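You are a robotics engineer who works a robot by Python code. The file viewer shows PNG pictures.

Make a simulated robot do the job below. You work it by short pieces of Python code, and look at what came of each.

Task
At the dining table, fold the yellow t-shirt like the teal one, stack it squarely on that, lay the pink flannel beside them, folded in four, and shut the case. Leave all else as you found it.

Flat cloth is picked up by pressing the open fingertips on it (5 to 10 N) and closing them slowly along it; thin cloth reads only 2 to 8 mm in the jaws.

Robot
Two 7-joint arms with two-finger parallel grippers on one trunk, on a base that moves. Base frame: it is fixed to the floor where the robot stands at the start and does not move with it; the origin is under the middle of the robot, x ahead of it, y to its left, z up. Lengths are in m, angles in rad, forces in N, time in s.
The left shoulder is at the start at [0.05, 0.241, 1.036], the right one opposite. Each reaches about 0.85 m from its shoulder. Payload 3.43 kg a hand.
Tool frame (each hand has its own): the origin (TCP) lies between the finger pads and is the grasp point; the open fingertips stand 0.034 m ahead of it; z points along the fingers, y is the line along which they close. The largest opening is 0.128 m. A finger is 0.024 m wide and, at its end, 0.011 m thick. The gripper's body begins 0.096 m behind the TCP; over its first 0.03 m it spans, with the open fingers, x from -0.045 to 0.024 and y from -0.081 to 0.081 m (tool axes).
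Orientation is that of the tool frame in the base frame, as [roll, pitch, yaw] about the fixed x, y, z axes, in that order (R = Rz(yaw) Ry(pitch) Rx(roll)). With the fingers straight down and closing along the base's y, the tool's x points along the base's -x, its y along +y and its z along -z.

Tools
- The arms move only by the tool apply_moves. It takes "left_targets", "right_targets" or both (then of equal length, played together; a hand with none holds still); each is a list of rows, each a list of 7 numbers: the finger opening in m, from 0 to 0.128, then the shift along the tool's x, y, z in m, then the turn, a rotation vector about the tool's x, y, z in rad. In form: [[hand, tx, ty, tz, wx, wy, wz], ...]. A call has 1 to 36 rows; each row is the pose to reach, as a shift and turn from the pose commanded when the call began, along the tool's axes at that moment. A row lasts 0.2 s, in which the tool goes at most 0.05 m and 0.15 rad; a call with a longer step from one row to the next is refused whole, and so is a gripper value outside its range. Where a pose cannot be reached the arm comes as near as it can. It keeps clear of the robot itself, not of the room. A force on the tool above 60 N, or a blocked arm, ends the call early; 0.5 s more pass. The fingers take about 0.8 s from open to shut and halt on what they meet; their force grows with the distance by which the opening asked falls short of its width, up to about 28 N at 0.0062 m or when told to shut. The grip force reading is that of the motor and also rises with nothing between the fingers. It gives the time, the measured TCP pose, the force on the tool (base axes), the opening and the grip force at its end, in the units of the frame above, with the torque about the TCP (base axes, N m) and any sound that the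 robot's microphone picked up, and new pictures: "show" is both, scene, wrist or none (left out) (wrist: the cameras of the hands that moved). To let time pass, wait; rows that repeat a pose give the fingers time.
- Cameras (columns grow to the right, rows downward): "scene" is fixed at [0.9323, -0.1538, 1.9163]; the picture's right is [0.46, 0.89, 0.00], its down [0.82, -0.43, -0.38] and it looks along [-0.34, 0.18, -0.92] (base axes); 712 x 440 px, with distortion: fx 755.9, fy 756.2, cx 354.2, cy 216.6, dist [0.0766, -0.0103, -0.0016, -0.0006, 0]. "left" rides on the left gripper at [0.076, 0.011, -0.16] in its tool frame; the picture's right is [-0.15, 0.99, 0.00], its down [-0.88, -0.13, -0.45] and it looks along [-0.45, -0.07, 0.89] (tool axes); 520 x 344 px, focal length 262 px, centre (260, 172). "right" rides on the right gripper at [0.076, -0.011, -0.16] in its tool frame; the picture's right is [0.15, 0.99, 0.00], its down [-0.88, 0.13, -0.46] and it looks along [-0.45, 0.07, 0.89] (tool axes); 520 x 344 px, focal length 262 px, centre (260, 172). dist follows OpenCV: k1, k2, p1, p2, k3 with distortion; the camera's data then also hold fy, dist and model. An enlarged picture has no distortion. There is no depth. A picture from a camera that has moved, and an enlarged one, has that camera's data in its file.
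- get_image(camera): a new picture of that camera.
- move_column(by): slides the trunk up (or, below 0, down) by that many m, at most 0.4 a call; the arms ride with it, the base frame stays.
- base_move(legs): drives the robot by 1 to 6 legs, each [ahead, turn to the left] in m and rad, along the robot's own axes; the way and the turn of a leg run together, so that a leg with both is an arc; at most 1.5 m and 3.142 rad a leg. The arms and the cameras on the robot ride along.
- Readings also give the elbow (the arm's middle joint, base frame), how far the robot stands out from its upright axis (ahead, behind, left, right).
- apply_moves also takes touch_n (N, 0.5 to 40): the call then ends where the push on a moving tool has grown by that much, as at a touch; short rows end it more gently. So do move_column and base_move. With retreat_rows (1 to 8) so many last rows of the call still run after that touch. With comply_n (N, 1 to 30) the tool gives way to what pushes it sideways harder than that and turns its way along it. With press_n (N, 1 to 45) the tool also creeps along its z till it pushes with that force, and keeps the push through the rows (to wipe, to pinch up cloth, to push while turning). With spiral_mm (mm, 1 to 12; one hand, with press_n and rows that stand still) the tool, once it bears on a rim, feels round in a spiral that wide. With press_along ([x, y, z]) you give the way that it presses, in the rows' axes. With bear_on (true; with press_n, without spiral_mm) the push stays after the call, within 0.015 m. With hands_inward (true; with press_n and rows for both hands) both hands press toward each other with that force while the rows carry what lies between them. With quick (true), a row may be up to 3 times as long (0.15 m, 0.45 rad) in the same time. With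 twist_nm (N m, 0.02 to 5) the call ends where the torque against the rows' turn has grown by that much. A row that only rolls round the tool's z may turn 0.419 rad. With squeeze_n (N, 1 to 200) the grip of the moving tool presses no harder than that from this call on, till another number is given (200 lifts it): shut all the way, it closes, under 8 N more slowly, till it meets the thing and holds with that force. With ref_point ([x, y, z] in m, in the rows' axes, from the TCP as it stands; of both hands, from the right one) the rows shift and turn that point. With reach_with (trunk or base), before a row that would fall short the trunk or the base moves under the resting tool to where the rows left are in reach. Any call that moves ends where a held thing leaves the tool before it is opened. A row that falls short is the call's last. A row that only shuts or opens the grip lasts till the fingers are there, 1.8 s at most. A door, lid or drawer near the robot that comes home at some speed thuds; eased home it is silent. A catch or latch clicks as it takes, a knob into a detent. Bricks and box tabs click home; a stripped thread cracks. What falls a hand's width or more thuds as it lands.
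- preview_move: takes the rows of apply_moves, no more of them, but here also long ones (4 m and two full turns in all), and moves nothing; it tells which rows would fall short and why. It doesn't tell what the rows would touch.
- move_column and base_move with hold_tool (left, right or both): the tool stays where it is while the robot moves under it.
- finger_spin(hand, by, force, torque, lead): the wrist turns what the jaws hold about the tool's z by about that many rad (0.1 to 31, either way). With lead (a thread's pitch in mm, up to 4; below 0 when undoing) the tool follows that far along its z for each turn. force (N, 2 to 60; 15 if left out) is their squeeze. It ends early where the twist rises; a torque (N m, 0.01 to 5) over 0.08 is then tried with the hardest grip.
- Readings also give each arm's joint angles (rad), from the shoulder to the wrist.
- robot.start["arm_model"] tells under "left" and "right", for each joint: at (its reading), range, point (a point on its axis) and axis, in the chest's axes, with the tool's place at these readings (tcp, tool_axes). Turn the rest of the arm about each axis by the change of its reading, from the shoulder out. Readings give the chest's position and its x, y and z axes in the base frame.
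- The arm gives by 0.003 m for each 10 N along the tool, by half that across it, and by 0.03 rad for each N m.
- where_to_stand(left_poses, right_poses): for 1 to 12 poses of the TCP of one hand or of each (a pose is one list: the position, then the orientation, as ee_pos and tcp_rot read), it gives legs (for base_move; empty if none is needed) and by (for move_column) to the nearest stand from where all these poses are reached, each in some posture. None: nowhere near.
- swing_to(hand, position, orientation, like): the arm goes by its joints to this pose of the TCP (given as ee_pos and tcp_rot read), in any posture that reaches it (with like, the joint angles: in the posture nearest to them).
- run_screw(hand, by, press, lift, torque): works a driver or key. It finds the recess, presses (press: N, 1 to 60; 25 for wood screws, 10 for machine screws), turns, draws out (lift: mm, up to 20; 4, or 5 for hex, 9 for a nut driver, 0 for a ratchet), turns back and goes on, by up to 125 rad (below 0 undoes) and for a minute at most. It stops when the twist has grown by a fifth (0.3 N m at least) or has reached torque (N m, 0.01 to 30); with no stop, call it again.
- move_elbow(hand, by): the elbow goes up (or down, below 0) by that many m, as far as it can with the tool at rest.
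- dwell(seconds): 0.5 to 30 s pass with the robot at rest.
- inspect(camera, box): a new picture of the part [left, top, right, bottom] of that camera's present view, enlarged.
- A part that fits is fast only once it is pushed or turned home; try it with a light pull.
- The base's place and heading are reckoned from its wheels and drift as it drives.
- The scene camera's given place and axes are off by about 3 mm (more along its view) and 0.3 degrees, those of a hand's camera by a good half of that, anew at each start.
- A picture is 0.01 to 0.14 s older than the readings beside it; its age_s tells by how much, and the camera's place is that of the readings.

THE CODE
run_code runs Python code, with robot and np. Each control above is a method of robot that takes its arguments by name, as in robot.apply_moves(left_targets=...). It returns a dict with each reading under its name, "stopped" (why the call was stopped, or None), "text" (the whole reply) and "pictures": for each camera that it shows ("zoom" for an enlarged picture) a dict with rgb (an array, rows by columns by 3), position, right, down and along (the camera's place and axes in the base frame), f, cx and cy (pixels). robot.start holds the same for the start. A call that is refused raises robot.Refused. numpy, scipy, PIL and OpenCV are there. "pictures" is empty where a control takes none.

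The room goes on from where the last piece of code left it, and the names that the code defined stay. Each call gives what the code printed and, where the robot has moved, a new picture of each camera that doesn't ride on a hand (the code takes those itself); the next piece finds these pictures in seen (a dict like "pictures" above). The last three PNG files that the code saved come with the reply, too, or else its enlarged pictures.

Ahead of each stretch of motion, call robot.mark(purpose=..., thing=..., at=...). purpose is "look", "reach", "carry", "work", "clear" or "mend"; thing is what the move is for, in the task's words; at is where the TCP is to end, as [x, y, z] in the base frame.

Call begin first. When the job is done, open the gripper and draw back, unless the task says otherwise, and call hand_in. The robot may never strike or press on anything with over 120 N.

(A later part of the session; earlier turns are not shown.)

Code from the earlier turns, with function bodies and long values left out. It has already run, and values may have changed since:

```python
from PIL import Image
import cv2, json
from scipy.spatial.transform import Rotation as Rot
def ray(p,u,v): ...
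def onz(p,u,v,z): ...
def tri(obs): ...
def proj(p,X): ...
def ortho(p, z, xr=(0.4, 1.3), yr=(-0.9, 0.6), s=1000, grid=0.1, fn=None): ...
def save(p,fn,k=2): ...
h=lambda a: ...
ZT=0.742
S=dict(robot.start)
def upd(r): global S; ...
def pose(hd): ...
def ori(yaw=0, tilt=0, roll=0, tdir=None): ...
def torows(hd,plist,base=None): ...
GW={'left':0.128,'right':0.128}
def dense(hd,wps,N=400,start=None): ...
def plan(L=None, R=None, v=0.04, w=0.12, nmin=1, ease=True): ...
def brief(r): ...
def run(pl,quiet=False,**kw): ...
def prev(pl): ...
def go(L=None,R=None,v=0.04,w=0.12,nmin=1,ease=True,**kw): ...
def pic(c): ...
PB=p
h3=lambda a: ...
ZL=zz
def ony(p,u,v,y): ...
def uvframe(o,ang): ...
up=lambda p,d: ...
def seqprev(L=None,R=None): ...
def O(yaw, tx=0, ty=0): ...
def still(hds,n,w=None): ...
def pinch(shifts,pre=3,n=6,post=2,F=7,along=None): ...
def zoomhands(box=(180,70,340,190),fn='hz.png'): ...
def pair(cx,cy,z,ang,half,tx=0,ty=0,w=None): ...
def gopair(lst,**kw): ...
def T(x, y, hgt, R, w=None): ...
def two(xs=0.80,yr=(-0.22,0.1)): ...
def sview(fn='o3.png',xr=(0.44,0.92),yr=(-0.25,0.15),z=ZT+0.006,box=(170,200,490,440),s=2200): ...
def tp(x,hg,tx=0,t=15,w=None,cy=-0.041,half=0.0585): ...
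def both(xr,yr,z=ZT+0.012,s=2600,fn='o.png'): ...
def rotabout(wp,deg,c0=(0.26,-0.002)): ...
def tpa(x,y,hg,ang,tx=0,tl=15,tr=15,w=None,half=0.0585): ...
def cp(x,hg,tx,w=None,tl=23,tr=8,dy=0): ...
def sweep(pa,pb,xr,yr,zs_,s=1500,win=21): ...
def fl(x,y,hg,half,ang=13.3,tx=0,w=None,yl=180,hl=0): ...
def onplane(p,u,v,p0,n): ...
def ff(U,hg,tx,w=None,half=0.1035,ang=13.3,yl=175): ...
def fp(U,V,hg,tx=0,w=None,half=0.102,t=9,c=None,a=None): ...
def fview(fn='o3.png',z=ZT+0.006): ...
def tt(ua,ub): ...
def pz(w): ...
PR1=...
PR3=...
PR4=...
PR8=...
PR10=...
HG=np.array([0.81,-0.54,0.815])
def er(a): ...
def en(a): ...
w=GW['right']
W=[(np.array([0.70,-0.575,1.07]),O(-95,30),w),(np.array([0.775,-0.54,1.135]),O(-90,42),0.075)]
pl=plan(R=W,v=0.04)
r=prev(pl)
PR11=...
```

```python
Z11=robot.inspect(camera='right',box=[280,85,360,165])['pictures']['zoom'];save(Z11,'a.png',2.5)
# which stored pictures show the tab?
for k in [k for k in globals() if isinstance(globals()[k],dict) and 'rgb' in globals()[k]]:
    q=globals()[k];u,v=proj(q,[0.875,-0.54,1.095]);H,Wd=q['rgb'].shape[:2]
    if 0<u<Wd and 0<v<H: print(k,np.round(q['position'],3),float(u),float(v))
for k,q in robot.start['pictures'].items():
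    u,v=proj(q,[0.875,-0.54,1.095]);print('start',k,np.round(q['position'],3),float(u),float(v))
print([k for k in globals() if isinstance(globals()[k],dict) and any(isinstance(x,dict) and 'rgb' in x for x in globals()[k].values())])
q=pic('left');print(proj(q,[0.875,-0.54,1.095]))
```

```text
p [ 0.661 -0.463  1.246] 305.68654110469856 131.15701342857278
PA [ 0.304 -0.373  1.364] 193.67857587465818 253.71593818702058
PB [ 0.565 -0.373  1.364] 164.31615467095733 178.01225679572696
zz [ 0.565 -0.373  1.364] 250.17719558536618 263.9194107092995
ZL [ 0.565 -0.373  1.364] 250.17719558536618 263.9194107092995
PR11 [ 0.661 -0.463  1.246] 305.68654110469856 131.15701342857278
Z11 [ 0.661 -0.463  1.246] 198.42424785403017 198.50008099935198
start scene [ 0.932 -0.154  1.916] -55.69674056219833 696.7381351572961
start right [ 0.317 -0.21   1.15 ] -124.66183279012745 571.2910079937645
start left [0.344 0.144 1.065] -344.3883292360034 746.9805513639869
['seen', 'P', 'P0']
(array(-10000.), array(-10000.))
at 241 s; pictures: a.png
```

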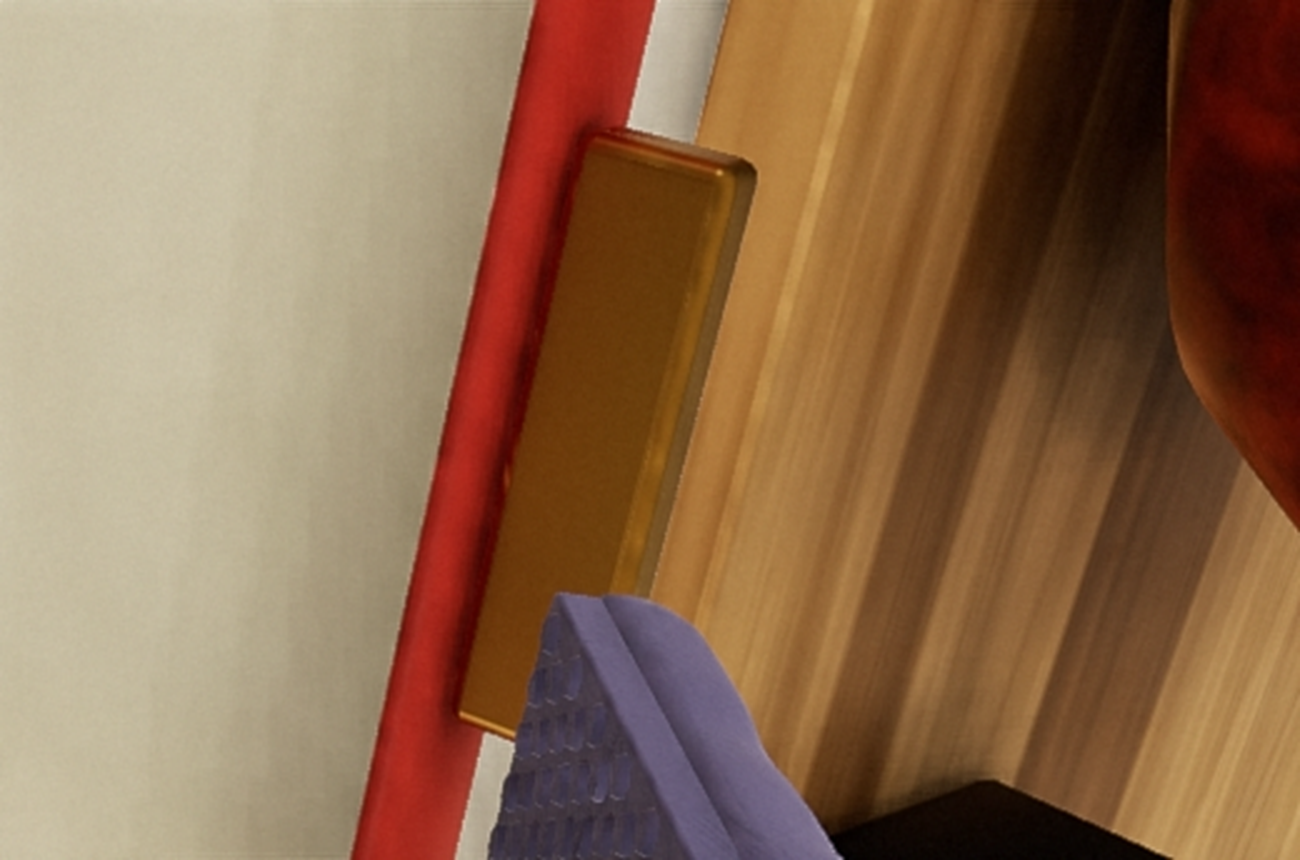

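```python
save(ZL,'a.png',2.5);save(PB,'b.png',2.5)
```

```text
at 241 s; pictures: a.png, b.png
```

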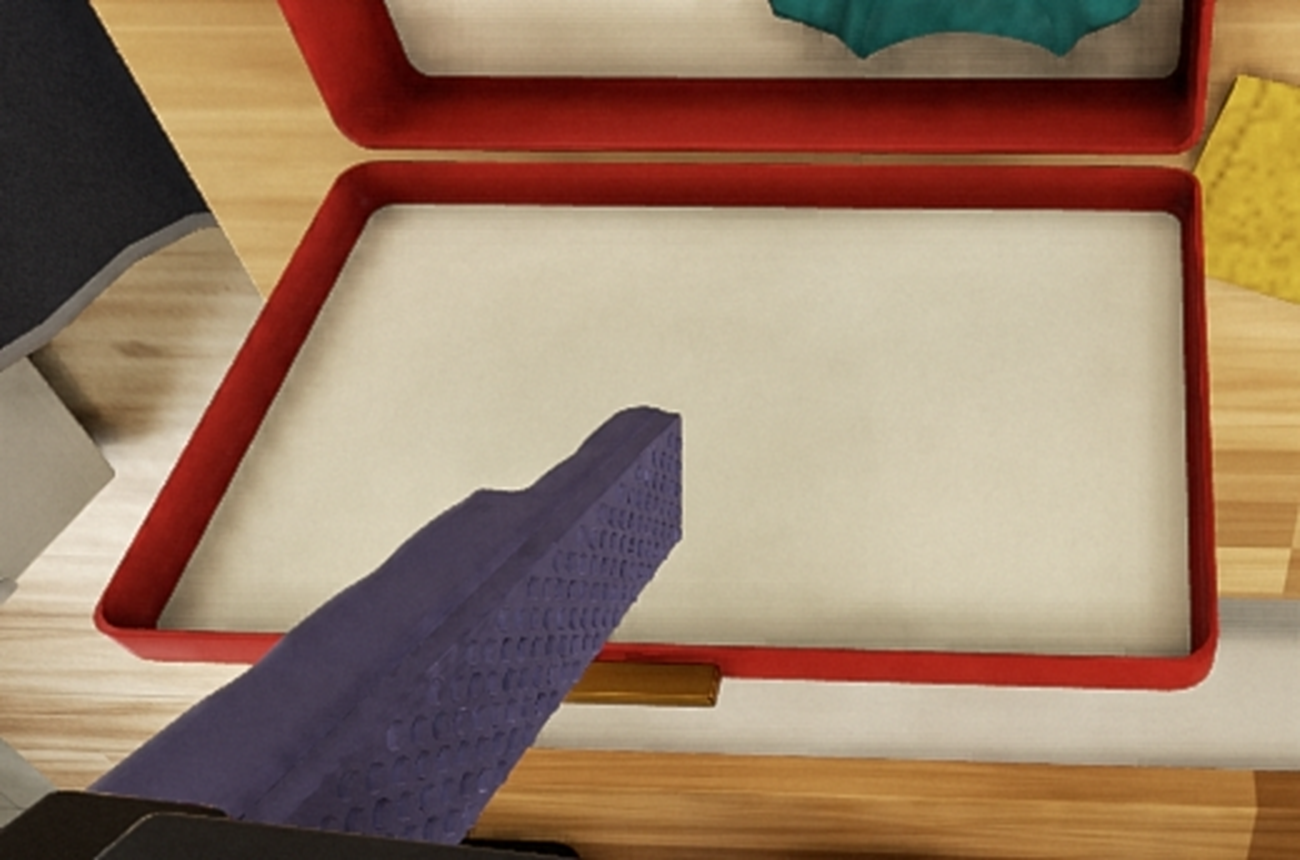

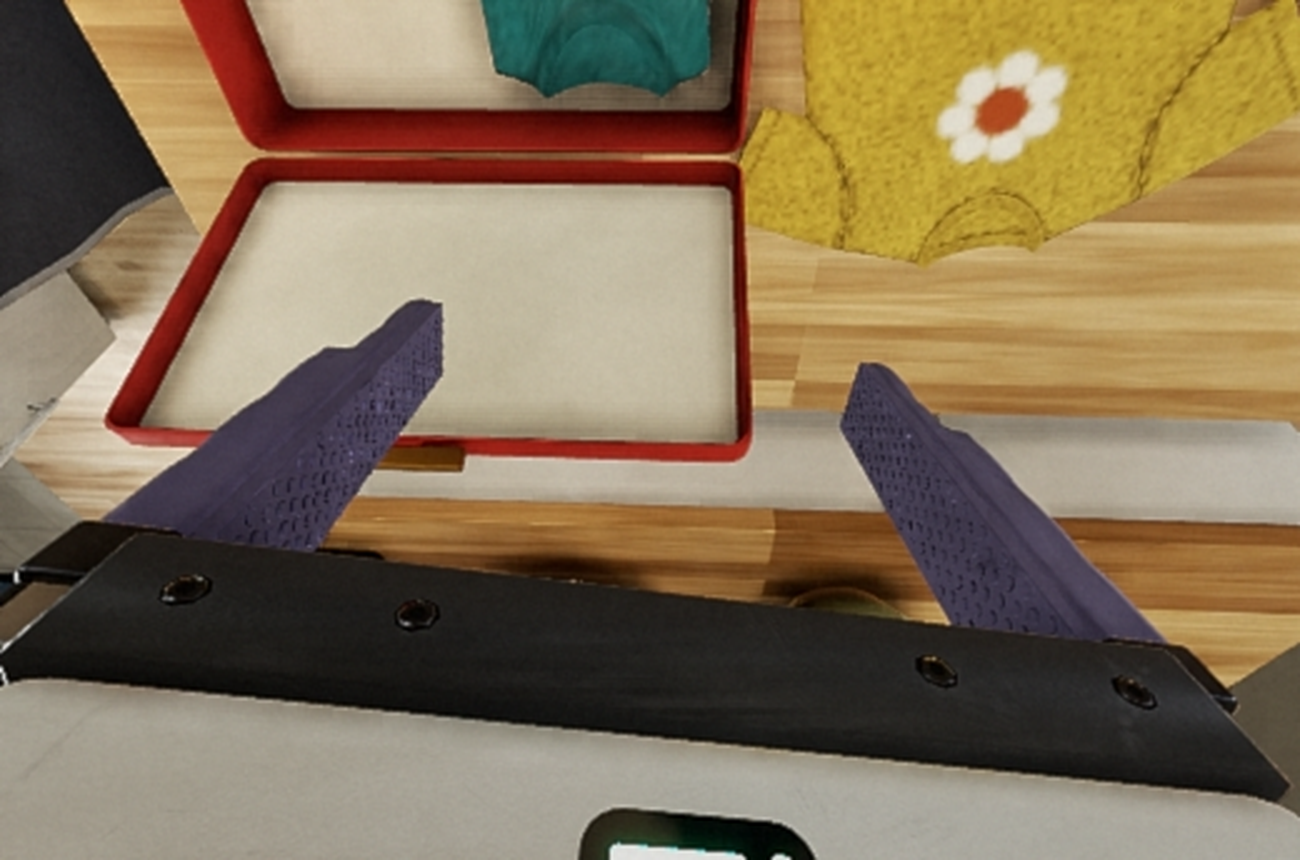

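```python
k=2.5
for n,a_,b_ in [('root',(592,140),(716,665)),('tipf',(722,175),(712,697)),('tipb',(755,168),(716,706))]:
    x,e=tri([(Z11,a_[0]/k,a_[1]/k),(ZL,b_[0]/k,b_[1]/k)]);print(n,x.round(4),e)
# edges that run along y: intersect the two viewing planes
def plane(p,pts):
    o,d1=ray(p,pts[0][0]/k,pts[0][1]/k);_,d2=ray(p,pts[1][0]/k,pts[1][1]/k);n=np.cross(d1,d2);n/=np.linalg.norm(n);return n,n@o
def line(pls,y):
    A=np.array([[n[0],n[2]] for n,c in pls]);b=np.array([c-n[1]*y for n,c in pls]);return np.linalg.lstsq(A,b,rcond=None)[0].round(4)
print('lid top rim',line([plane(Z11,[(533,0),(352,858)]),plane(ZL,[(720,648),(1170,659)])],-0.54))
print('lid top back',line([plane(Z11,[(655,0),(458,858)]),plane(ZL,[(730,678),(1170,689)])],-0.54))
print('base rim at hinge',line([plane(PR11,[(337,0),(360,420)]),plane(PR10,[(895,0),(882,400)]),plane(ZL,[(400,148),(1150,153)])],-0.54))
print('lid rim at hinge',line([plane(PR11,[(346,0),(372,420)]),plane(PR10,[(911,0),(895,400)]),plane(ZL,[(400,161),(1150,168)])],-0.54))
for u,v in [(592,140),(462,712)]:
    o,d=ray(Z11,u/k,v/k);print((o+d*(0.883-o[0])/d[0]).round(4))
zs=robot.inspect(camera='scene',box=[0,300,200,440])['pictures']['zoom'];save(zs,'a.png',1.6)
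```

```text
root [ 0.8748 -0.5062  1.0961] [0.0002, 0.0002]
tipf [ 0.8823 -0.5071  1.1052] [0.0003, 0.0003]
tipb [ 0.8874 -0.5067  1.1051] [0.0002, 0.0002]
lid top rim [0.8803 1.0832]
lid top back [0.8903 1.0894]
base rim at hinge [0.8136 0.8118]
lid rim at hinge [0.8177 0.8179]
[ 0.883  -0.5079  1.0906]
[ 0.883  -0.565   1.0914]
at 241 s; pictures: a.png
```

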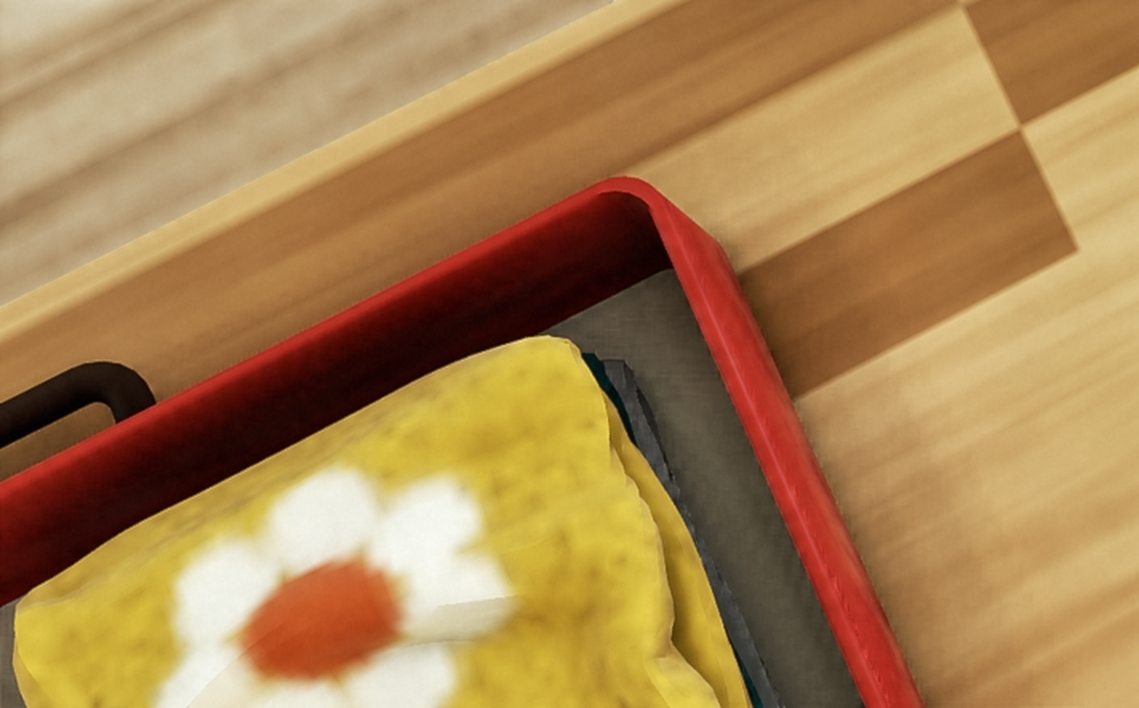

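```python
HG=np.array([0.816,-0.539,0.813])
def lidwp(a,t,d=0.018,w=0.036,dr=0,dn=0,yaw=-89):
    R=ori(yaw,t,tdir=yaw+90);f=R.apply([0,0,1])
    c=HG+(0.287+dr)*er(a)+(0.014+dn)*en(a)
    return (c+(d-0.034)*f,R,w)
def arc(angs,t0=36,t1=52):
    out=[]
    for a in angs:
        t=t0+(t1-t0)*(103.4-a)/103.4
        d=np.interp(a,[0,12,35,80,103.4],[0.014,0.015,0.024,0.022,0.017])
        out.append(lidwp(a,t,d))
    return out
for t0,t1 in [(36,52),(36,58),(36,45)]:
    pre=[lidwp(103.4,t0,-0.03,0.045)]
    A=arc([103.4,95,85,75,65,55,45,35,25,15,8,0],t0,t1)
    print(t0,t1,pre[0][0].round(3),A[0][0].round(3),A[-1][0].round(3));r=prev(plan(R=pre+A,v=0.025))
print(S['right_joint angles'])
print(robot.start['arm_model']['right']['range'])
```

```text
36 52 [ 0.859 -0.54   1.141] [ 0.886 -0.539  1.103] [ 0.513 -0.539  0.839]
27 rows: every row is in reach
36 58 [ 0.859 -0.54   1.141] [ 0.886 -0.539  1.103] [ 0.512 -0.539  0.838]
27 rows: every row is in reach
36 45 [ 0.859 -0.54   1.141] [ 0.886 -0.539  1.103] [ 0.515 -0.539  0.841]
27 rows: every row is in reach
[1.491, 1.805, -0.827, 1.602, -1.559, 1.506, -1.529]
[[-1.15192, 2.96706], [-0.40143, 2.56563], [-2.56563, 2.56563], [0.03491, 2.51327], [-2.86234, 2.86234], [-2.00713, 2.00713], [-3.00197, 3.00197]]
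at 241 s; pictures: scene
```

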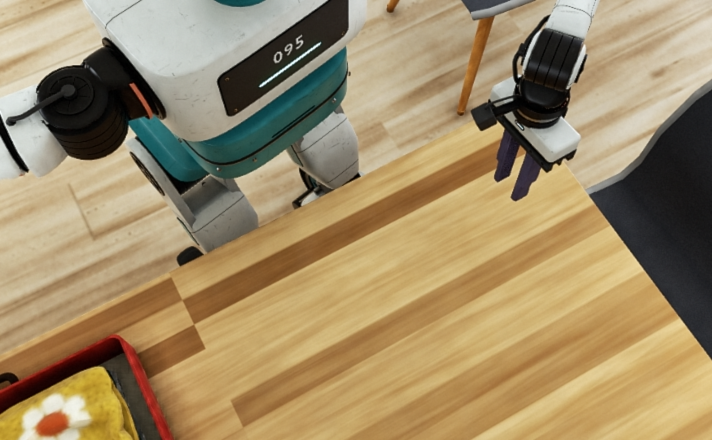

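```python
pl=plan(R=[lidwp(103.4,36,-0.015,0.04)],v=0.025,nmin=5);r=prev(pl)
if 'every row' in r['text']:
    run(pl)
    Z12=robot.inspect(camera='right',box=[200,60,340,200])['pictures']['zoom']
    im=Z12['rgb'].copy()
    for rr,nn in [(0.282,0),(0.296,0.011),(0.296,0.017),(0.281,0.025)]:
        for yy in (-0.509,-0.569):
            X=HG+rr*er(103.4)+nn*en(103.4);X[1]=yy;u,v=proj(Z12,X);cv2.circle(im,(int(round(float(u))),int(round(float(v)))),1,(0,255,255),-1)
    Image.fromarray(im).resize((1300,860),Image.LANCZOS).save('a.png')
```

```text
5 rows: every row is in reach
t=242.3 stopped=None
 left: p=[0.6158, 0.2825, 0.9159] rot=[-3.012, -0.094, -1.49] F=[0.3, 0.3, 1.0] w=0.0296 g=0.1 elb=[0.383, 0.526, 1.147]
 right: p=[0.8666, -0.5401, 1.128] rot=[2.511, -0.007, 1.59] F=[-2.1, 1.6, -0.7] w=0.0396 g=0.0 elb=[0.506, -0.5, 1.12]
  > right joints allow a turn about the tool's z of: [4.712, -1.222]
at 242 s; pictures: scene, a.png
```

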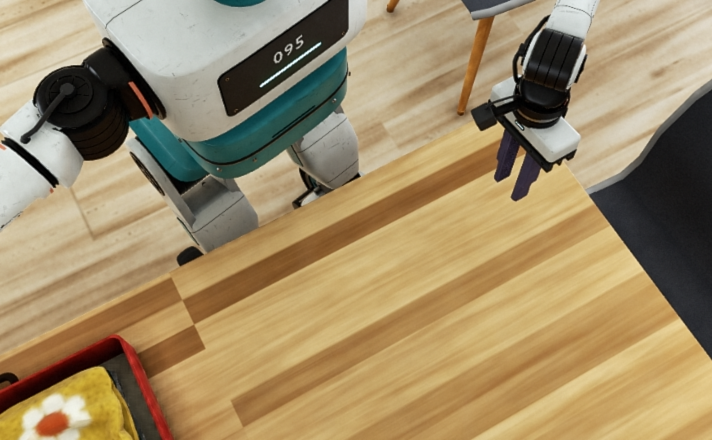

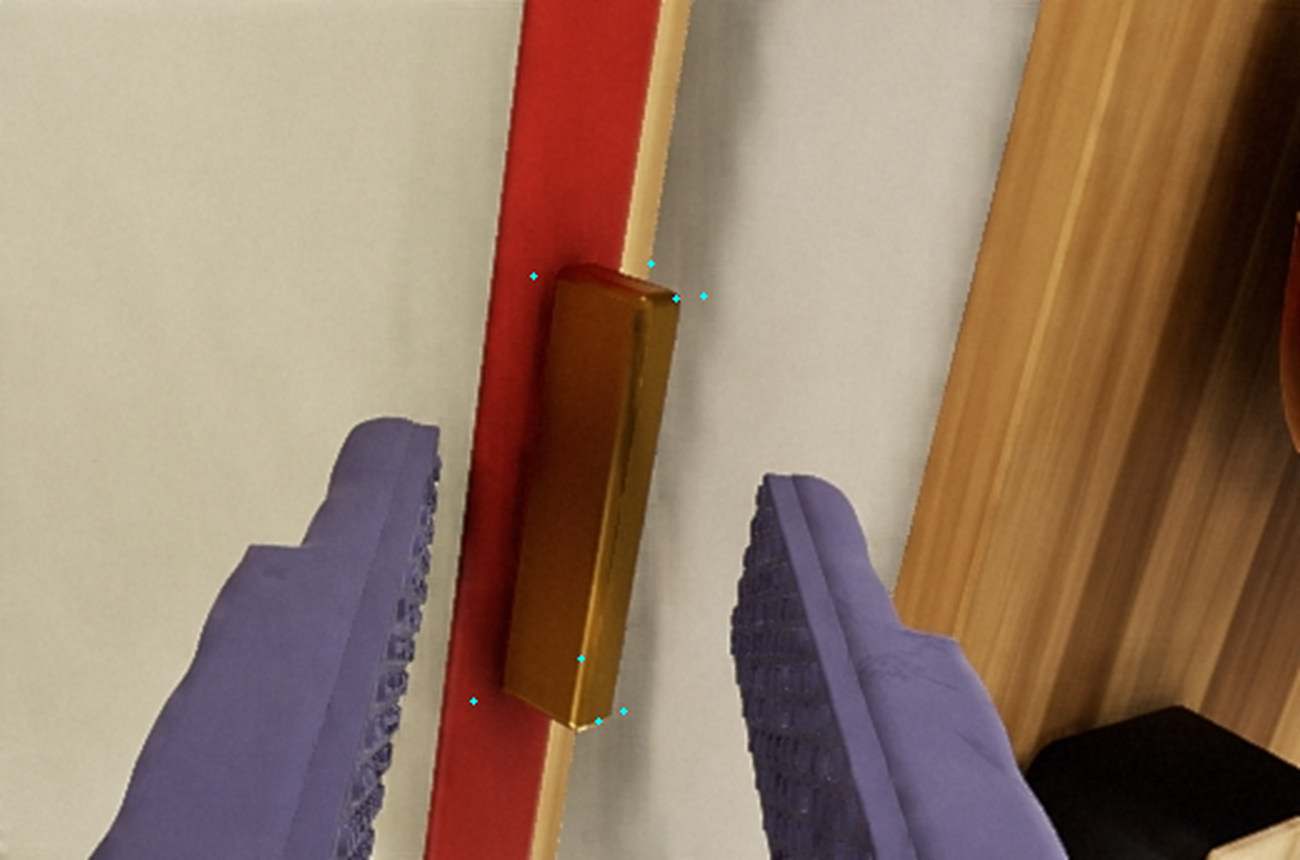

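```python
def rn(x,a=103.4): d=np.array(x)-HG;return round(float(d@er(a)),4),round(float(d@en(a)),4)
for n,a_,b_ in [('root',(592,140),(560,275)),('tipf',(724,175),(645,299)),('tipb',(755,168),(678,292)),('root2',(461,712),(506,688))]:
    x,e=tri([(Z11,a_[0]/k,a_[1]/k),(Z12,b_[0]/k,b_[1]/k)]);print(n,x.round(4),e,rn(x))
for n,a_,b_ in [('rim',[(533,0),(352,858)],[(524,0),(427,858)]),('back',[(655,0),(458,858)],[(660,0),(531,858)])]:
    x=line([plane(Z11,a_),plane(Z12,b_)],-0.539);print(n,x,rn([x[0],-0.539,x[1]]))
# near wall's rim from two views
print('near rim outer',line([plane(PR3,[(424,150),(432,560)]),plane(PR8,[(10,497),(780,561)]),plane(PR4,[(365,70),(392,430)]),plane(PR10,[(195,10),(345,405)])],-0.539))
print('far rim outer',line([plane(PR11,[(337,0),(360,420)]),plane(PR10,[(895,0),(882,400)]),plane(PR3,[(1298,282),(1125,565)]),plane(PR1,[(855,0),(765,400)])],-0.539))
print('lid rim at hinge',line([plane(PR11,[(346,0),(372,420)]),plane(PR10,[(911,0),(895,400)]),plane(PR3,[(1298,315),(1135,580)]),plane(PR1,[(866,0),(770,410)])],-0.539))
```

```text
root [ 0.8832 -0.5082  1.0904] [0.0002, 0.0002] (0.2855, 0.0011)
tipf [ 0.8872 -0.5081  1.1025] [0.0001, 0.0001] (0.2982, 0.0022)
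tipb [ 0.8926 -0.5075  1.1021] [0.0003, 0.0003] (0.299, 0.0075)
root2 [ 0.885  -0.5661  1.09  ] [0.0001, 0.0001] (0.2854, 0.0029)
rim [0.8776 1.0853] (0.2792, -0.0032)
back [0.8985 1.0838] (0.2825, 0.0175)
near rim outer [0.5329 0.8065]
far rim outer [0.8125 0.816 ]
lid rim at hinge [0.8174 0.8187]
at 242 s; pictures: none, as the robot has not moved
```

```python
HG=np.array([0.817,-0.538,0.8145]);A0=102.2
def lidwp(a,t,d=0.018,w=0.036,dr=0,dn=0,yaw=-89):
    R=ori(yaw,t,tdir=yaw+90);f=R.apply([0,0,1])
    c=HG+(0.289+dr)*er(a)+(0.011+dn)*en(a)
    return (c+(d-0.034)*f,R,w)
def arc(angs,t0=36,t1=52):
    return [lidwp(a,t0+(t1-t0)*(A0-a)/A0,np.interp(a,[0,12,35,80,A0],[0.016,0.016,0.024,0.022,0.016])) for a in angs]
A=arc([A0,99,94,88,82,76,70])
pl=plan(R=A,v=0.014);r=prev(pl)
r2=prev(plan(R=A+arc([60,50,40,30,20,10,0]),v=0.025))
if 'every row' in r['text']:
    robot.mark(purpose='work',thing='lid of the case',at=[float(x) for x in arc([0])[0][0]])
    r=run(pl);print(r['text'][-300:])
    p=pic('right');save(p,'r.png',2.5)
    Z13=robot.inspect(camera='right',box=[200,60,340,200])['pictures']['zoom'];save(Z13,'a.png',2)
```

```text
14 rows: every row is in reach
23 rows: every row is in reach
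t=245.5 stopped=None
 left: p=[0.6157, 0.2825, 0.916] rot=[-3.014, -0.096, -1.49] F=[0.5, -0.4, 0.4] w=0.0296 g=0.0 elb=[0.383, 0.526, 1.147]
 right: p=[0.7208, -0.5374, 1.0993] rot=[2.426, 0.011, 1.587] F=[-0.1, -0.7, 0.7] w=0.0364 g=0.2 elb=[0.305, -0.527, 1.129]
  > right joints allow a turn about the tool's z of: [5.061, -1.396]
 a turn about the tool's z of: [5.061, -1.396]
trunk travel left (down, up): [-0.279, 0.122]
robot x, y, heading: [0.262, -0.0012, 0.232]
stands out: [0.47, 0.28, 0.54, 0.66]
chest position: [0.2615, -0.0002, 1.1071]
chest axes: [[0.9728, 0.2316, -0.0001], [-0.2316, 0.9728, 0.0], [0.0001, 0.0, 1.0]]
at 245 s; pictures: scene, r.png, a.png
```

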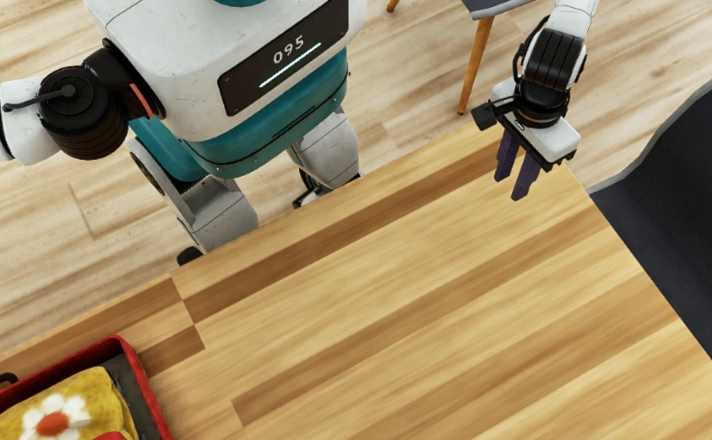

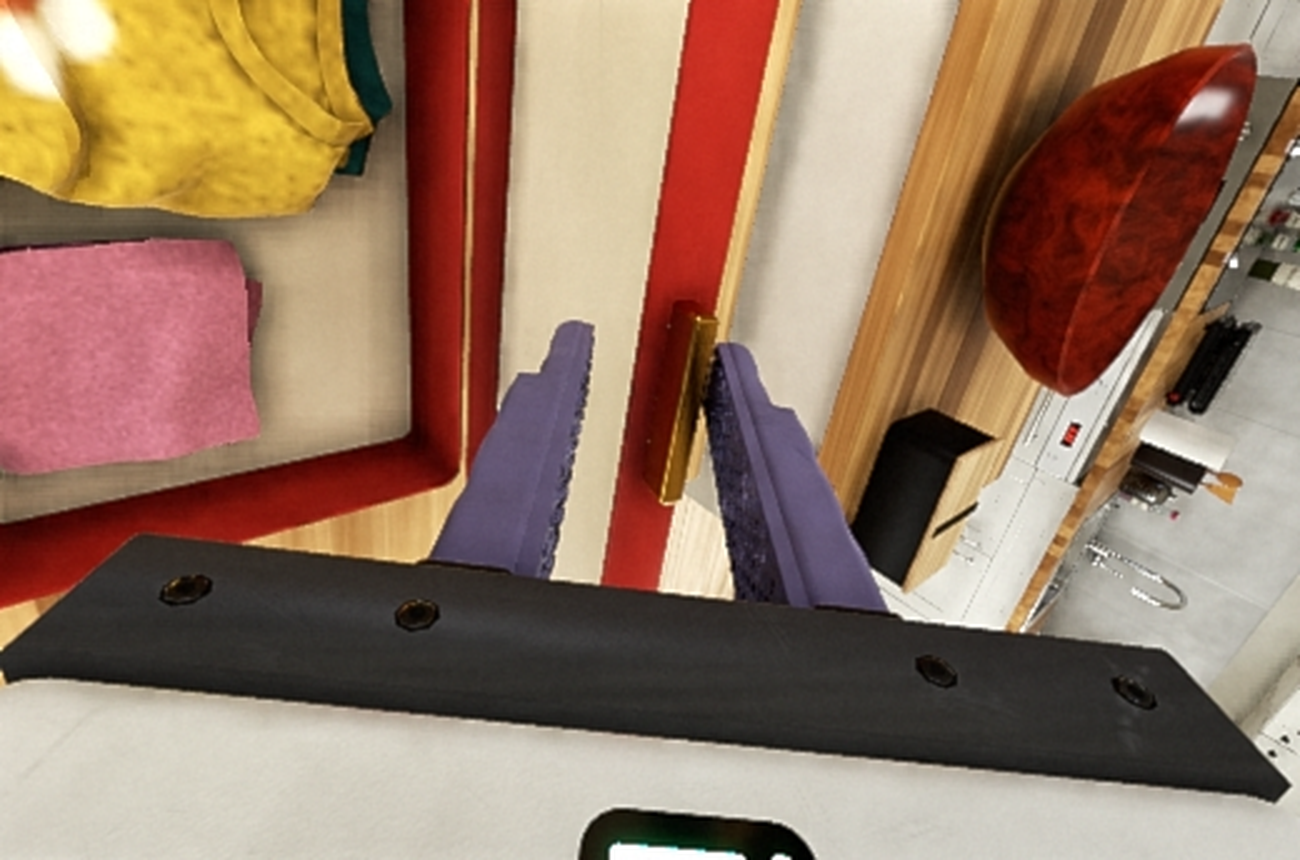

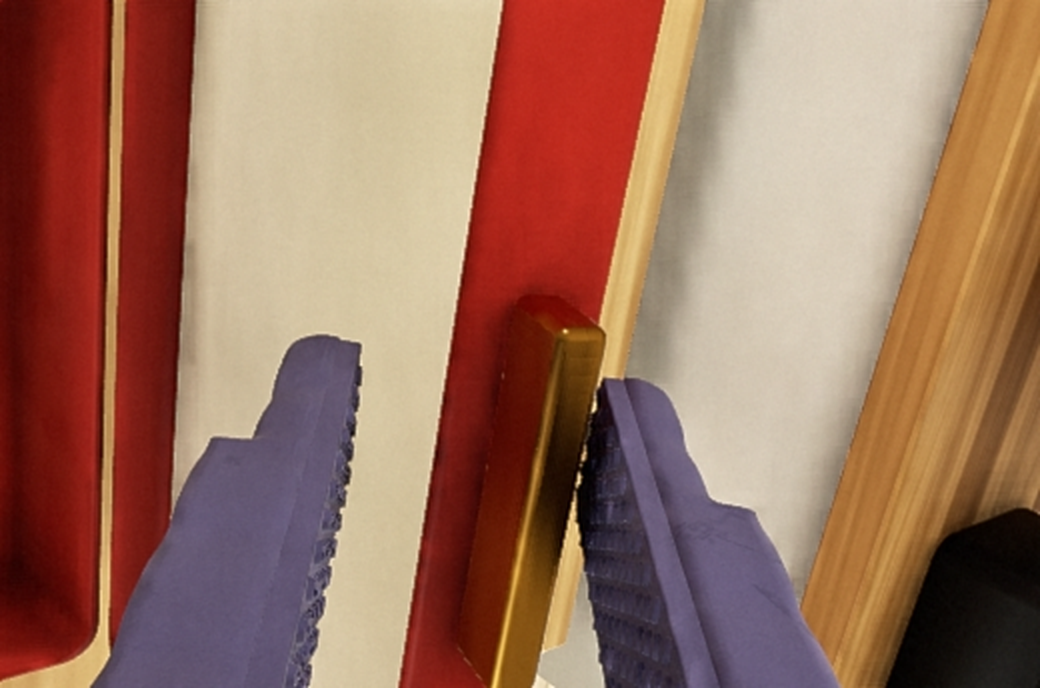

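```python
def tabfit(Z,uv,y=-0.508):
    o,d=ray(Z,*uv);x=o+d*(y-o[1])/d[1];q=x-HG
    return x.round(4),round(float(np.hypot(q[0],q[2])),4),round(float(np.degrees(np.arctan2(q[2],-q[0]))),1)
print(tabfit(Z13,(565/2,333/2)))
A=arc([62,54,46,38,30,22,15])
pl=plan(R=A,v=0.02);r=prev(pl)
r2=prev(plan(R=A+arc([10,5,0]),v=0.02))
if 'every row' in r['text'] and 'every row' in r2['text']:
    r=run(pl);print([l for l in r['text'].split('\n') if 'sound' in l or 'hear' in l])
    p=pic('right');save(p,'r.png',2.5)
    Z14=robot.inspect(camera='right',box=[200,60,340,200])['pictures']['zoom'];save(Z14,'a.png',2)
```

```text
(array([ 0.7238, -0.508 ,  1.106 ]), 0.306, 72.3)
15 rows: right hand would fall short: row 11, 12, 13, 14, 15 (row 11: joint 2, 6 at its end (1 is at the shoulder); short by 0.017 m and 0.017 rad; another posture of the arm reaches the last pose; with reach_with the robot looks for a place from which the rows are in reach)
19 rows: right hand would fall short: row 11, 12, 13, 14, 15, 16, 17, 18, 19 (row 11: joint 2, 6 at its end (1 is at the shoulder); short by 0.013 m and 0.0 rad; another posture of the arm reaches the last pose; with reach_with the robot looks for a place from which the rows are in reach)
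at 245 s; pictures: scene
```

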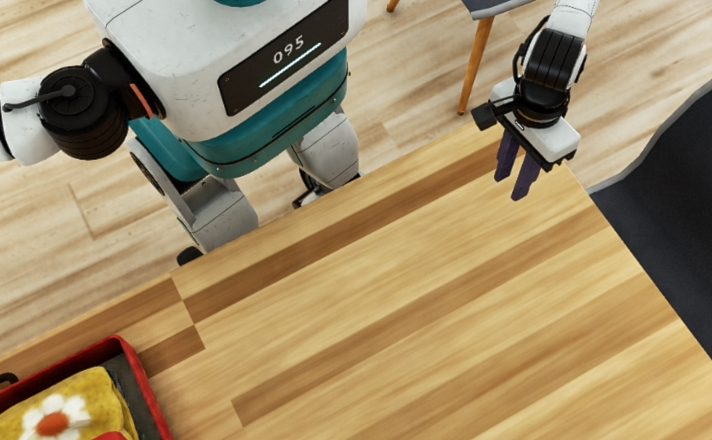

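```python
print(S['right_joint angles'],S['right_elbow'])
def lidwp(a,t,d=0.018,w=0.036,dr=0,dn=0,yaw=-89,side=0,roll=0):
    R=ori(yaw,t,tdir=yaw+90)
    R=R*Rot.from_rotvec([0,np.radians(side),0])*Rot.from_rotvec([0,0,np.radians(roll)])   # side: swing about the closing axis
    f=R.apply([0,0,1])
    c=HG+(0.289+dr)*er(a)+(0.011+dn)*en(a);c[1]=-0.538-0.0175*(0.885-c[0])
    return (c+(d-0.034)*f,R,w)
def arc(angs,t1=52,side=0,ta=41,aa=70,sa=30):
    return [lidwp(a,np.interp(a,[0,aa],[t1,ta]),np.interp(a,[0,12,35,80,A0],[0.016,0.016,0.024,0.022,0.016]),side=np.interp(a,[sa,aa],[side,0])) for a in angs]
AN=[62,54,46,38,30,22,15,10,5,0]
print(lidwp(0,52,side=20)[1].apply([0,0,1]))
for t1 in (45,52,60):
    for side in (-25,-12,12,25):
        print(t1,side,end=' ');r=prev(plan(R=arc(AN,t1,side),v=0.02))
print(robot.where_to_stand(right_poses=[pz(w) for w in arc(AN)])['text'])
```

```text
[1.487, 2.061, -0.967, 1.803, -1.412, 1.36, -1.56] [0.305, -0.527, 1.129]
[ 0.7344  0.3549 -0.5785]
45 -25 19 rows: right hand would fall short: row 10, 11, 12, 13, 14, 15, 16, 17, 18, 19 (row 10: joint 2, 6 at its end (1 is at the shoulder); short by 0.008 m and 0.017 rad; another posture of the arm reaches the last pose; with reach_with the robot looks for a place from which the rows are in reach)
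45 -12 19 rows: right hand would fall short: row 11, 12, 13, 14, 15, 16, 17, 18, 19 (row 11: joint 2, 6 at its end (1 is at the shoulder); short by 0.015 m and 0.017 rad; another posture of the arm reaches the last pose; with reach_with the robot looks for a place from which the rows are in reach)
45 12 19 rows: right hand would fall short: row 13, 14, 15, 16, 17, 18, 19 (row 13: joint 2, 6 at its end (1 is at the shoulder); short by 0.017 m and 0.0 rad; another posture of the arm reaches the last pose; with reach_with the robot looks for a place from which the rows are in reach)
45 25 19 rows: every row is in reach
52 -25 19 rows: right hand would fall short: row 10, 11, 12, 13, 14, 15, 16, 17, 18, 19 (row 10: joint 2, 6 at its end (1 is at the shoulder); short by 0.018 m and 0.035 rad; another posture of the arm reaches the last pose; with reach_with the robot looks for a place from which the rows are in reach)
52 -12 19 rows: right hand would fall short: row 10, 11, 12, 13, 14, 15, 16, 17, 18, 19 (row 10: joint 2, 6 at its end (1 is at the shoulder); short by 0.006 m and 0.0 rad; another posture of the arm reaches the last pose; with reach_with the robot looks for a place from which the rows are in reach)
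52 12 19 rows: right hand would fall short: row 12, 13, 14, 15, 16, 17, 18, 19 (row 12: joint 2, 6 at its end (1 is at the shoulder); short by 0.011 m and 0.0 rad; another posture of the arm reaches the last pose; with reach_with the robot looks for a place from which the rows are in reach)
52 25 19 rows: right hand would fall short: row 16, 17, 18, 19 (row 16: joint 2, 7 at its end (1 is at the shoulder); short by 0.01 m and 0.017 rad; another posture of the arm reaches the last pose; with reach_with the robot looks for a place from which the rows are in reach)
60 -25 19 rows: right hand would fall short: row 9, 10, 11, 12, 13, 14, 15, 16, 17, 18, 19 (row 9: joint 1, 2, 6 at its end (1 is at the shoulder); short by 0.009 m and 0.017 rad; another posture of the arm reaches the last pose; with reach_with the robot looks for a place from which the rows are in reach)
60 -12 19 rows: right hand would fall short: row 10, 11, 12, 13, 14, 15, 16, 17, 18, 19 (row 10: joint 2, 6 at its end (1 is at the shoulder); short by 0.017 m and 0.017 rad; another posture of the arm reaches the last pose; with reach_with the robot looks for a place from which the rows are in reach)
60 12 19 rows: right hand would fall short: row 11, 12, 13, 14, 15, 16, 17, 18, 19 (row 11: joint 2, 6 at its end (1 is at the shoulder); short by 0.004 m and 0.0 rad; another posture of the arm reaches the last pose; with reach_with the robot looks for a place from which the rows are in reach)
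60 25 19 rows: right hand would fall short: row 13, 14, 15, 16, 17, 18, 19 (row 13: joint 2, 6 at its end (1 is at the shoulder); short by 0.016 m and 0.017 rad; another posture of the arm reaches the last pose; with reach_with the robot looks for a place from which the rows are in reach)
legs: []
by: 0.0
at 245 s; pictures: scene
```

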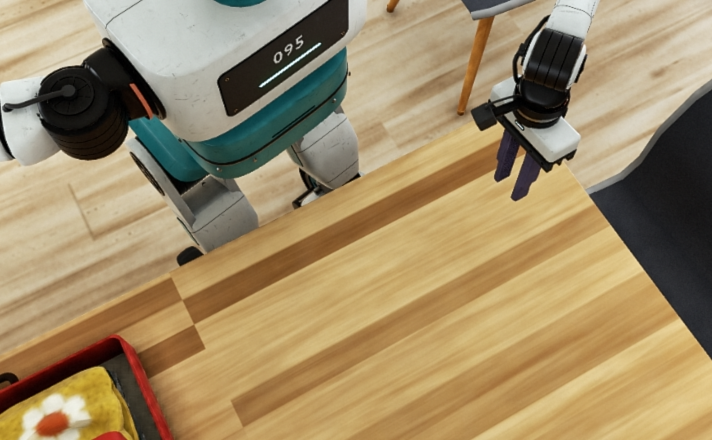

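```python
AM=robot.start['arm_model']['right']
q0=np.array(AM['at']);rng=np.array(AM['range']);PT=np.array(AM['point']);AX=np.array(AM['axis']);TC=np.array(AM['tcp']);TA=np.array(AM['tool_axes']).T
def fk(q):
    Rm=np.eye(3);t=np.zeros(3);pts=[];axs=[]
    for i in range(7):
        pts.append(Rm@PT[i]+t);axs.append(Rm@AX[i])
        Ri=Rot.from_rotvec(AX[i]*(q[i]-q0[i])).as_matrix()
        t=t+Rm@(PT[i]-Ri@PT[i]);Rm=Rm@Ri
    return Rm@TC+t,Rm@TA,np.array(pts),np.array(axs)
def track(q,poses,bx,by,hd,cz,k0=0.0):
    C=Rot.from_euler('z',hd).as_matrix();c=np.array([bx,by,cz]);out=[]
    for P_,R_,_ in poses:
        pt=C.T@(P_-c);Rt=C.T@R_.as_matrix()
        for it in range(30):
            p,Rm,pts,axs=fk(q);e=np.r_[pt-p,Rot.from_matrix(Rt@Rm.T).as_rotvec()]
            if np.linalg.norm(e)<1e-4:break
            J=np.vstack([np.cross(axs,p-pts).T,axs.T]);dq=J.T@np.linalg.solve(J@J.T+1e-4*np.eye(6),e)
            q=np.clip(q+dq*min(1,0.2/np.abs(dq).max()),rng[:,0],rng[:,1])
        out.append((q.copy(),np.linalg.norm(e[:3]),C@pts[3]+c))
    return out
qn=np.array(S['right_joint angles']);pn,Rn=pose('right')
C=Rot.from_euler('z',0.232).as_matrix();print(C@fk(qn)[0]+[0.2615,-0.0002,1.107],pn)
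path=plan(R=arc(AN),v=0.012)['right']
for name,dh,back,dz in [('stay',0,0,0),('turn',-0.45,0,0),('back.12',0,0.12,0),('back.2',0,0.2,0),('turn.23+back.12',-0.232,0.12,0),('turn+back.08',-0.45,0.08,0),('down',0,0,-0.1),('up',0,0,0.1)]:
    q=qn.copy();bx,by,hd,cz=0.2615,0,0.232,1.107
    for i in range(20):
        bx-=back/20*np.cos(hd);by-=back/20*np.sin(hd);hd+=dh/20;cz+=dz/20
        q=track(q,[(pn,Rn,0)],bx,by,hd,cz)[0][0]
    o=track(q,path,bx,by,hd,cz);Q=np.array([x[0] for x in o])
    print(name,'start',q.round(2),'end',Q[-1].round(2),'margin',np.minimum(Q-rng[:,0],rng[:,1]-Q).min(0).round(2),'err',round(max(x[1] for x in o),4),'elbow',o[-1][2].round(2))
```

```text
[ 0.7198 -0.5377  1.0987] [ 0.7208 -0.5374  1.0993]
stay start [ 1.49  2.06 -0.97  1.8  -1.41  1.36 -1.56] end [ 2.97  2.57 -1.24  2.24 -1.94  2.01 -2.5 ] margin [0.   0.   1.2  0.27 0.92 0.   0.5 ] err 0.1956 elbow [ 0.36 -0.41  0.86]
turn start [ 1.47  1.21 -0.87  1.58 -1.69  1.47 -1.48] end [ 1.39  2.07 -1.92  2.12 -1.19  0.22 -2.24] margin [1.51 0.45 0.64 0.33 1.18 0.55 0.76] err 0.0 elbow [ 0.07 -0.49  1.12]
back.12 start [ 1.38  1.66 -0.84  1.57 -1.65  1.4  -1.47] end [ 1.66  2.57 -2.03  2.13 -1.51  0.39 -2.  ] margin [1.31 0.   0.54 0.33 1.23 0.62 1.  ] err 0.0027 elbow [ 0.05 -0.49  1.08]
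back.2 start [ 1.44  1.37 -0.81  1.32 -1.85  1.46 -1.51] end [ 1.5   2.24 -1.99  2.08 -2.08  0.24 -1.22] margin [1.47 0.31 0.58 0.39 0.78 0.56 1.5 ] err 0.0 elbow [ 0.06 -0.56  1.11]
turn.23+back.12 start [ 1.48  1.21 -0.85  1.37 -1.81  1.47 -1.52] end [ 1.27  2.05 -1.85  2.07 -1.91  0.13 -1.37] margin [1.5  0.46 0.72 0.39 0.95 0.55 1.44] err 0.0001 elbow [ 0.07 -0.54  1.14]
turn+back.08 start [ 1.53  0.95 -0.9   1.28 -1.82  1.45 -1.56] end [ 0.91  1.81 -1.47  2.02 -1.83  0.11 -1.41] margin [1.44 0.7  1.1  0.45 1.03 0.56 1.42] err 0.0001 elbow [ 0.07 -0.54  1.14]
down start [ 1.31  1.8  -0.41  1.56 -1.53  1.76 -1.54] end [ 2.86  2.57 -1.2   2.18 -1.75  2.01 -2.19] margin [0.11 0.   1.37 0.34 1.12 0.   0.81] err 0.0937 elbow [ 0.33 -0.42  0.77]
up start [ 1.53  2.17 -1.32  1.93 -1.47  1.05 -1.59] end [ 1.71  2.57 -2.29  1.89 -0.76  0.43 -3.  ] margin [1.25 0.   0.27 0.37 1.39 0.97 0.  ] err 0.079 elbow [ 0.17 -0.46  1.16]
at 245 s; pictures: none, as the robot has not moved
```

```python
r=upd(robot.base_move(legs=[[0.0,-0.45]],hold_tool='right'));brief(r)
print(S['right_joint angles'],[l for l in r['text'].split('\n') if 'heading' in l or 'sound' in l])
p=pic('right');save(p,'r.png',2.5);PR14=p
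Z14=robot.inspect(camera='right',box=[200,60,340,200])['pictures']['zoom'];save(Z14,'a.png',2)
r2=prev(plan(R=arc(AN),v=0.02))
```

```text
t=250.1 stopped=None
 left: p=[0.7028, 0.103, 0.9162] rot=[-3.014, -0.099, -1.932] F=[-0.3, -1.2, 0.6] w=0.0296 g=0.1 elb=[0.597, 0.423, 1.146]
 right: p=[0.7244, -0.5347, 1.0991] rot=[2.428, 0.002, 1.595] F=[-1.0, -0.6, 0.5] w=0.0364 g=0.1 elb=[0.322, -0.551, 1.107]
[1.456, 1.211, -0.857, 1.581, -1.686, 1.466, -1.484] ['robot x, y, heading: [0.2573, 0.0013, -0.216]']
19 rows: every row is in reach
at 250 s; pictures: scene, r.png, a.png
```

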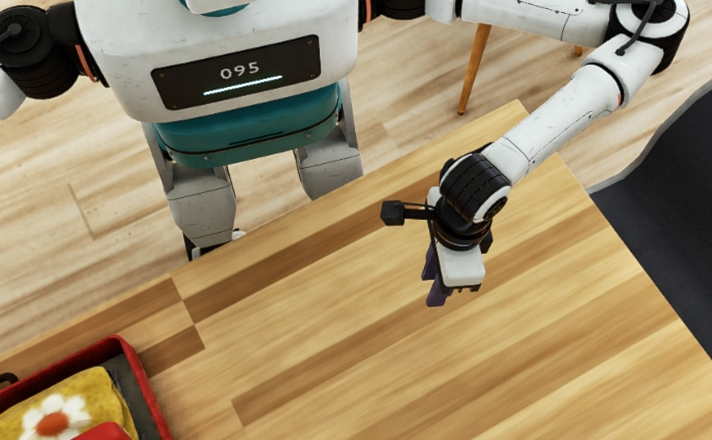

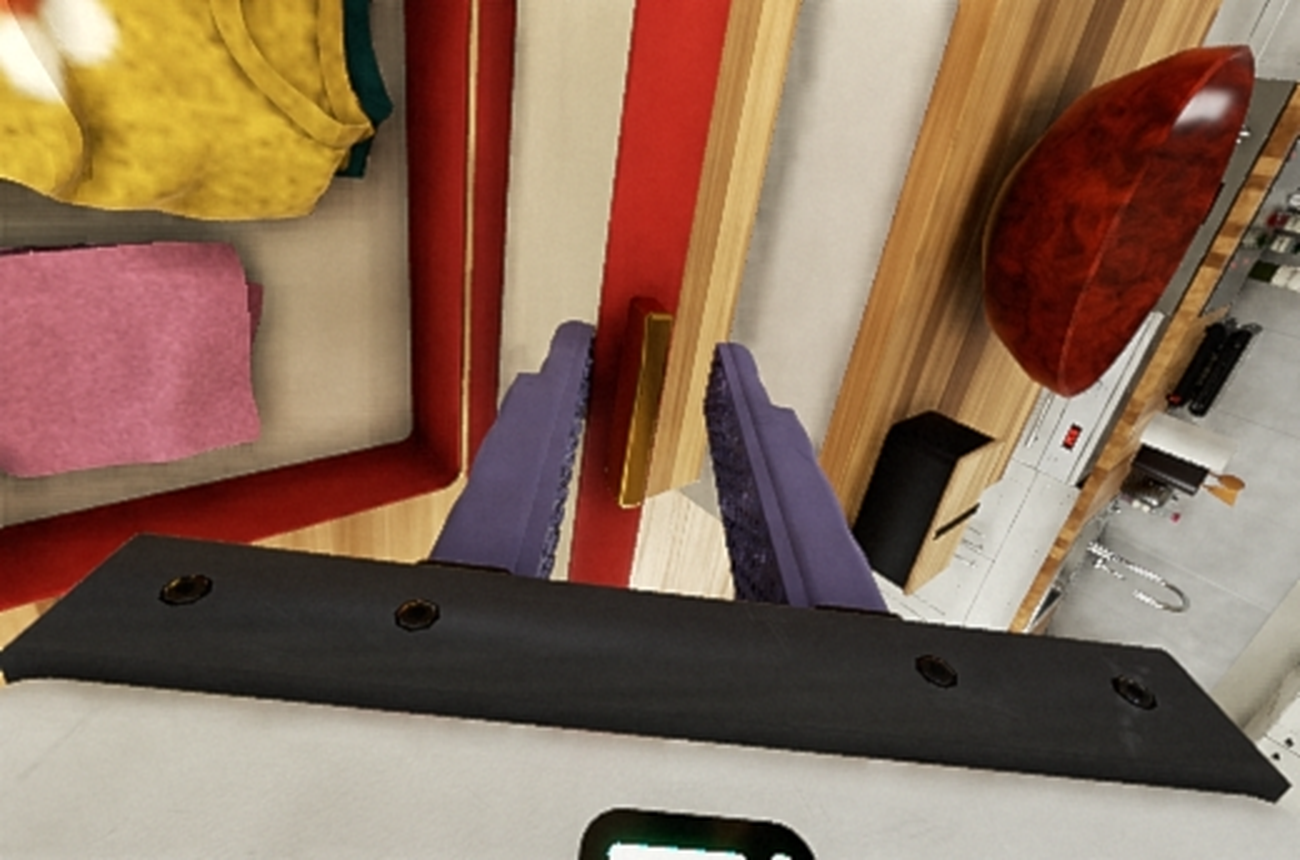

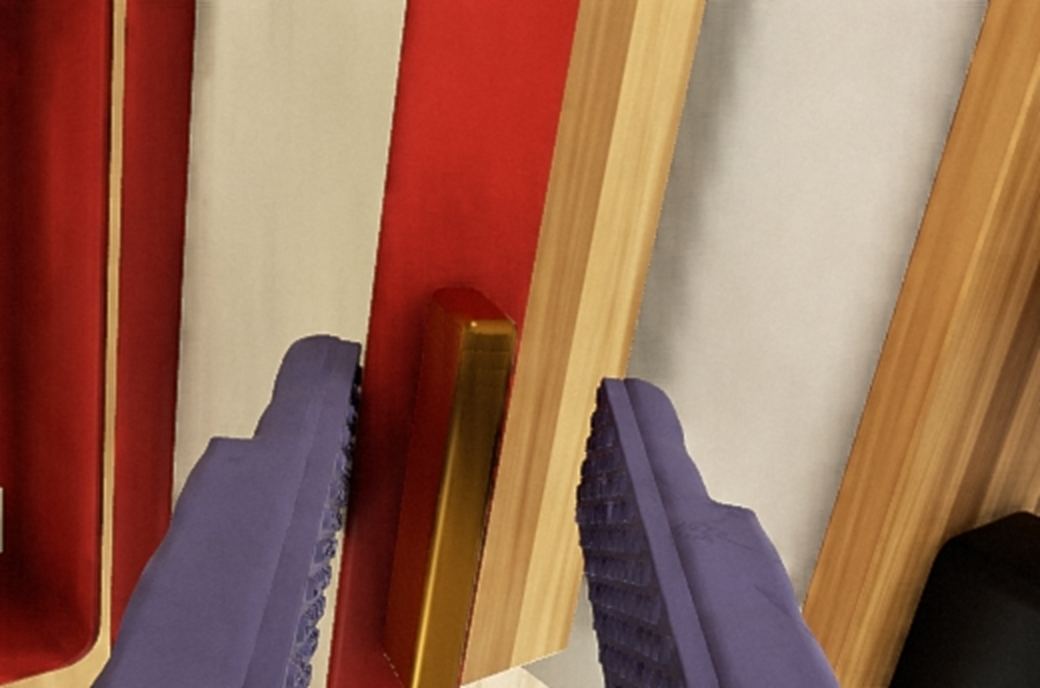

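```python
HG=np.array([0.8205,-0.537,0.8145])
A=arc([62,54,46,38,30,22,14])
pl=plan(R=A,v=0.02);r=prev(pl)
if 'every row' in r['text']:
    r=run(pl);print(S['right_joint angles'],[l for l in r['text'].split('\n') if 'sound' in l or 'hear' in l])
    p=pic('right');save(p,'r.png',2.5);PR15=p
    Z15=robot.inspect(camera='right',box=[200,60,340,200])['pictures']['zoom'];save(Z15,'a.png',2)
```

```text
16 rows: every row is in reach
t=253.7 stopped=None
 left: p=[0.7027, 0.1028, 0.9162] rot=[-3.014, -0.099, -1.932] F=[0.1, -0.4, 0.0] w=0.0296 g=0.0 elb=[0.597, 0.423, 1.146]
 right: p=[0.5294, -0.5448, 0.9058] rot=[2.276, 0.004, 1.59] F=[-1.9, 0.9, 1.5] w=0.0368 g=0.0 elb=[0.071, -0.489, 1.155]
  > right joints allow a turn about the tool's z of: [6.283, -1.047]
[1.243, 2.112, -1.567, 2.178, -1.29, 0.403, -1.955] []
at 254 s; pictures: scene, r.png, a.png
```

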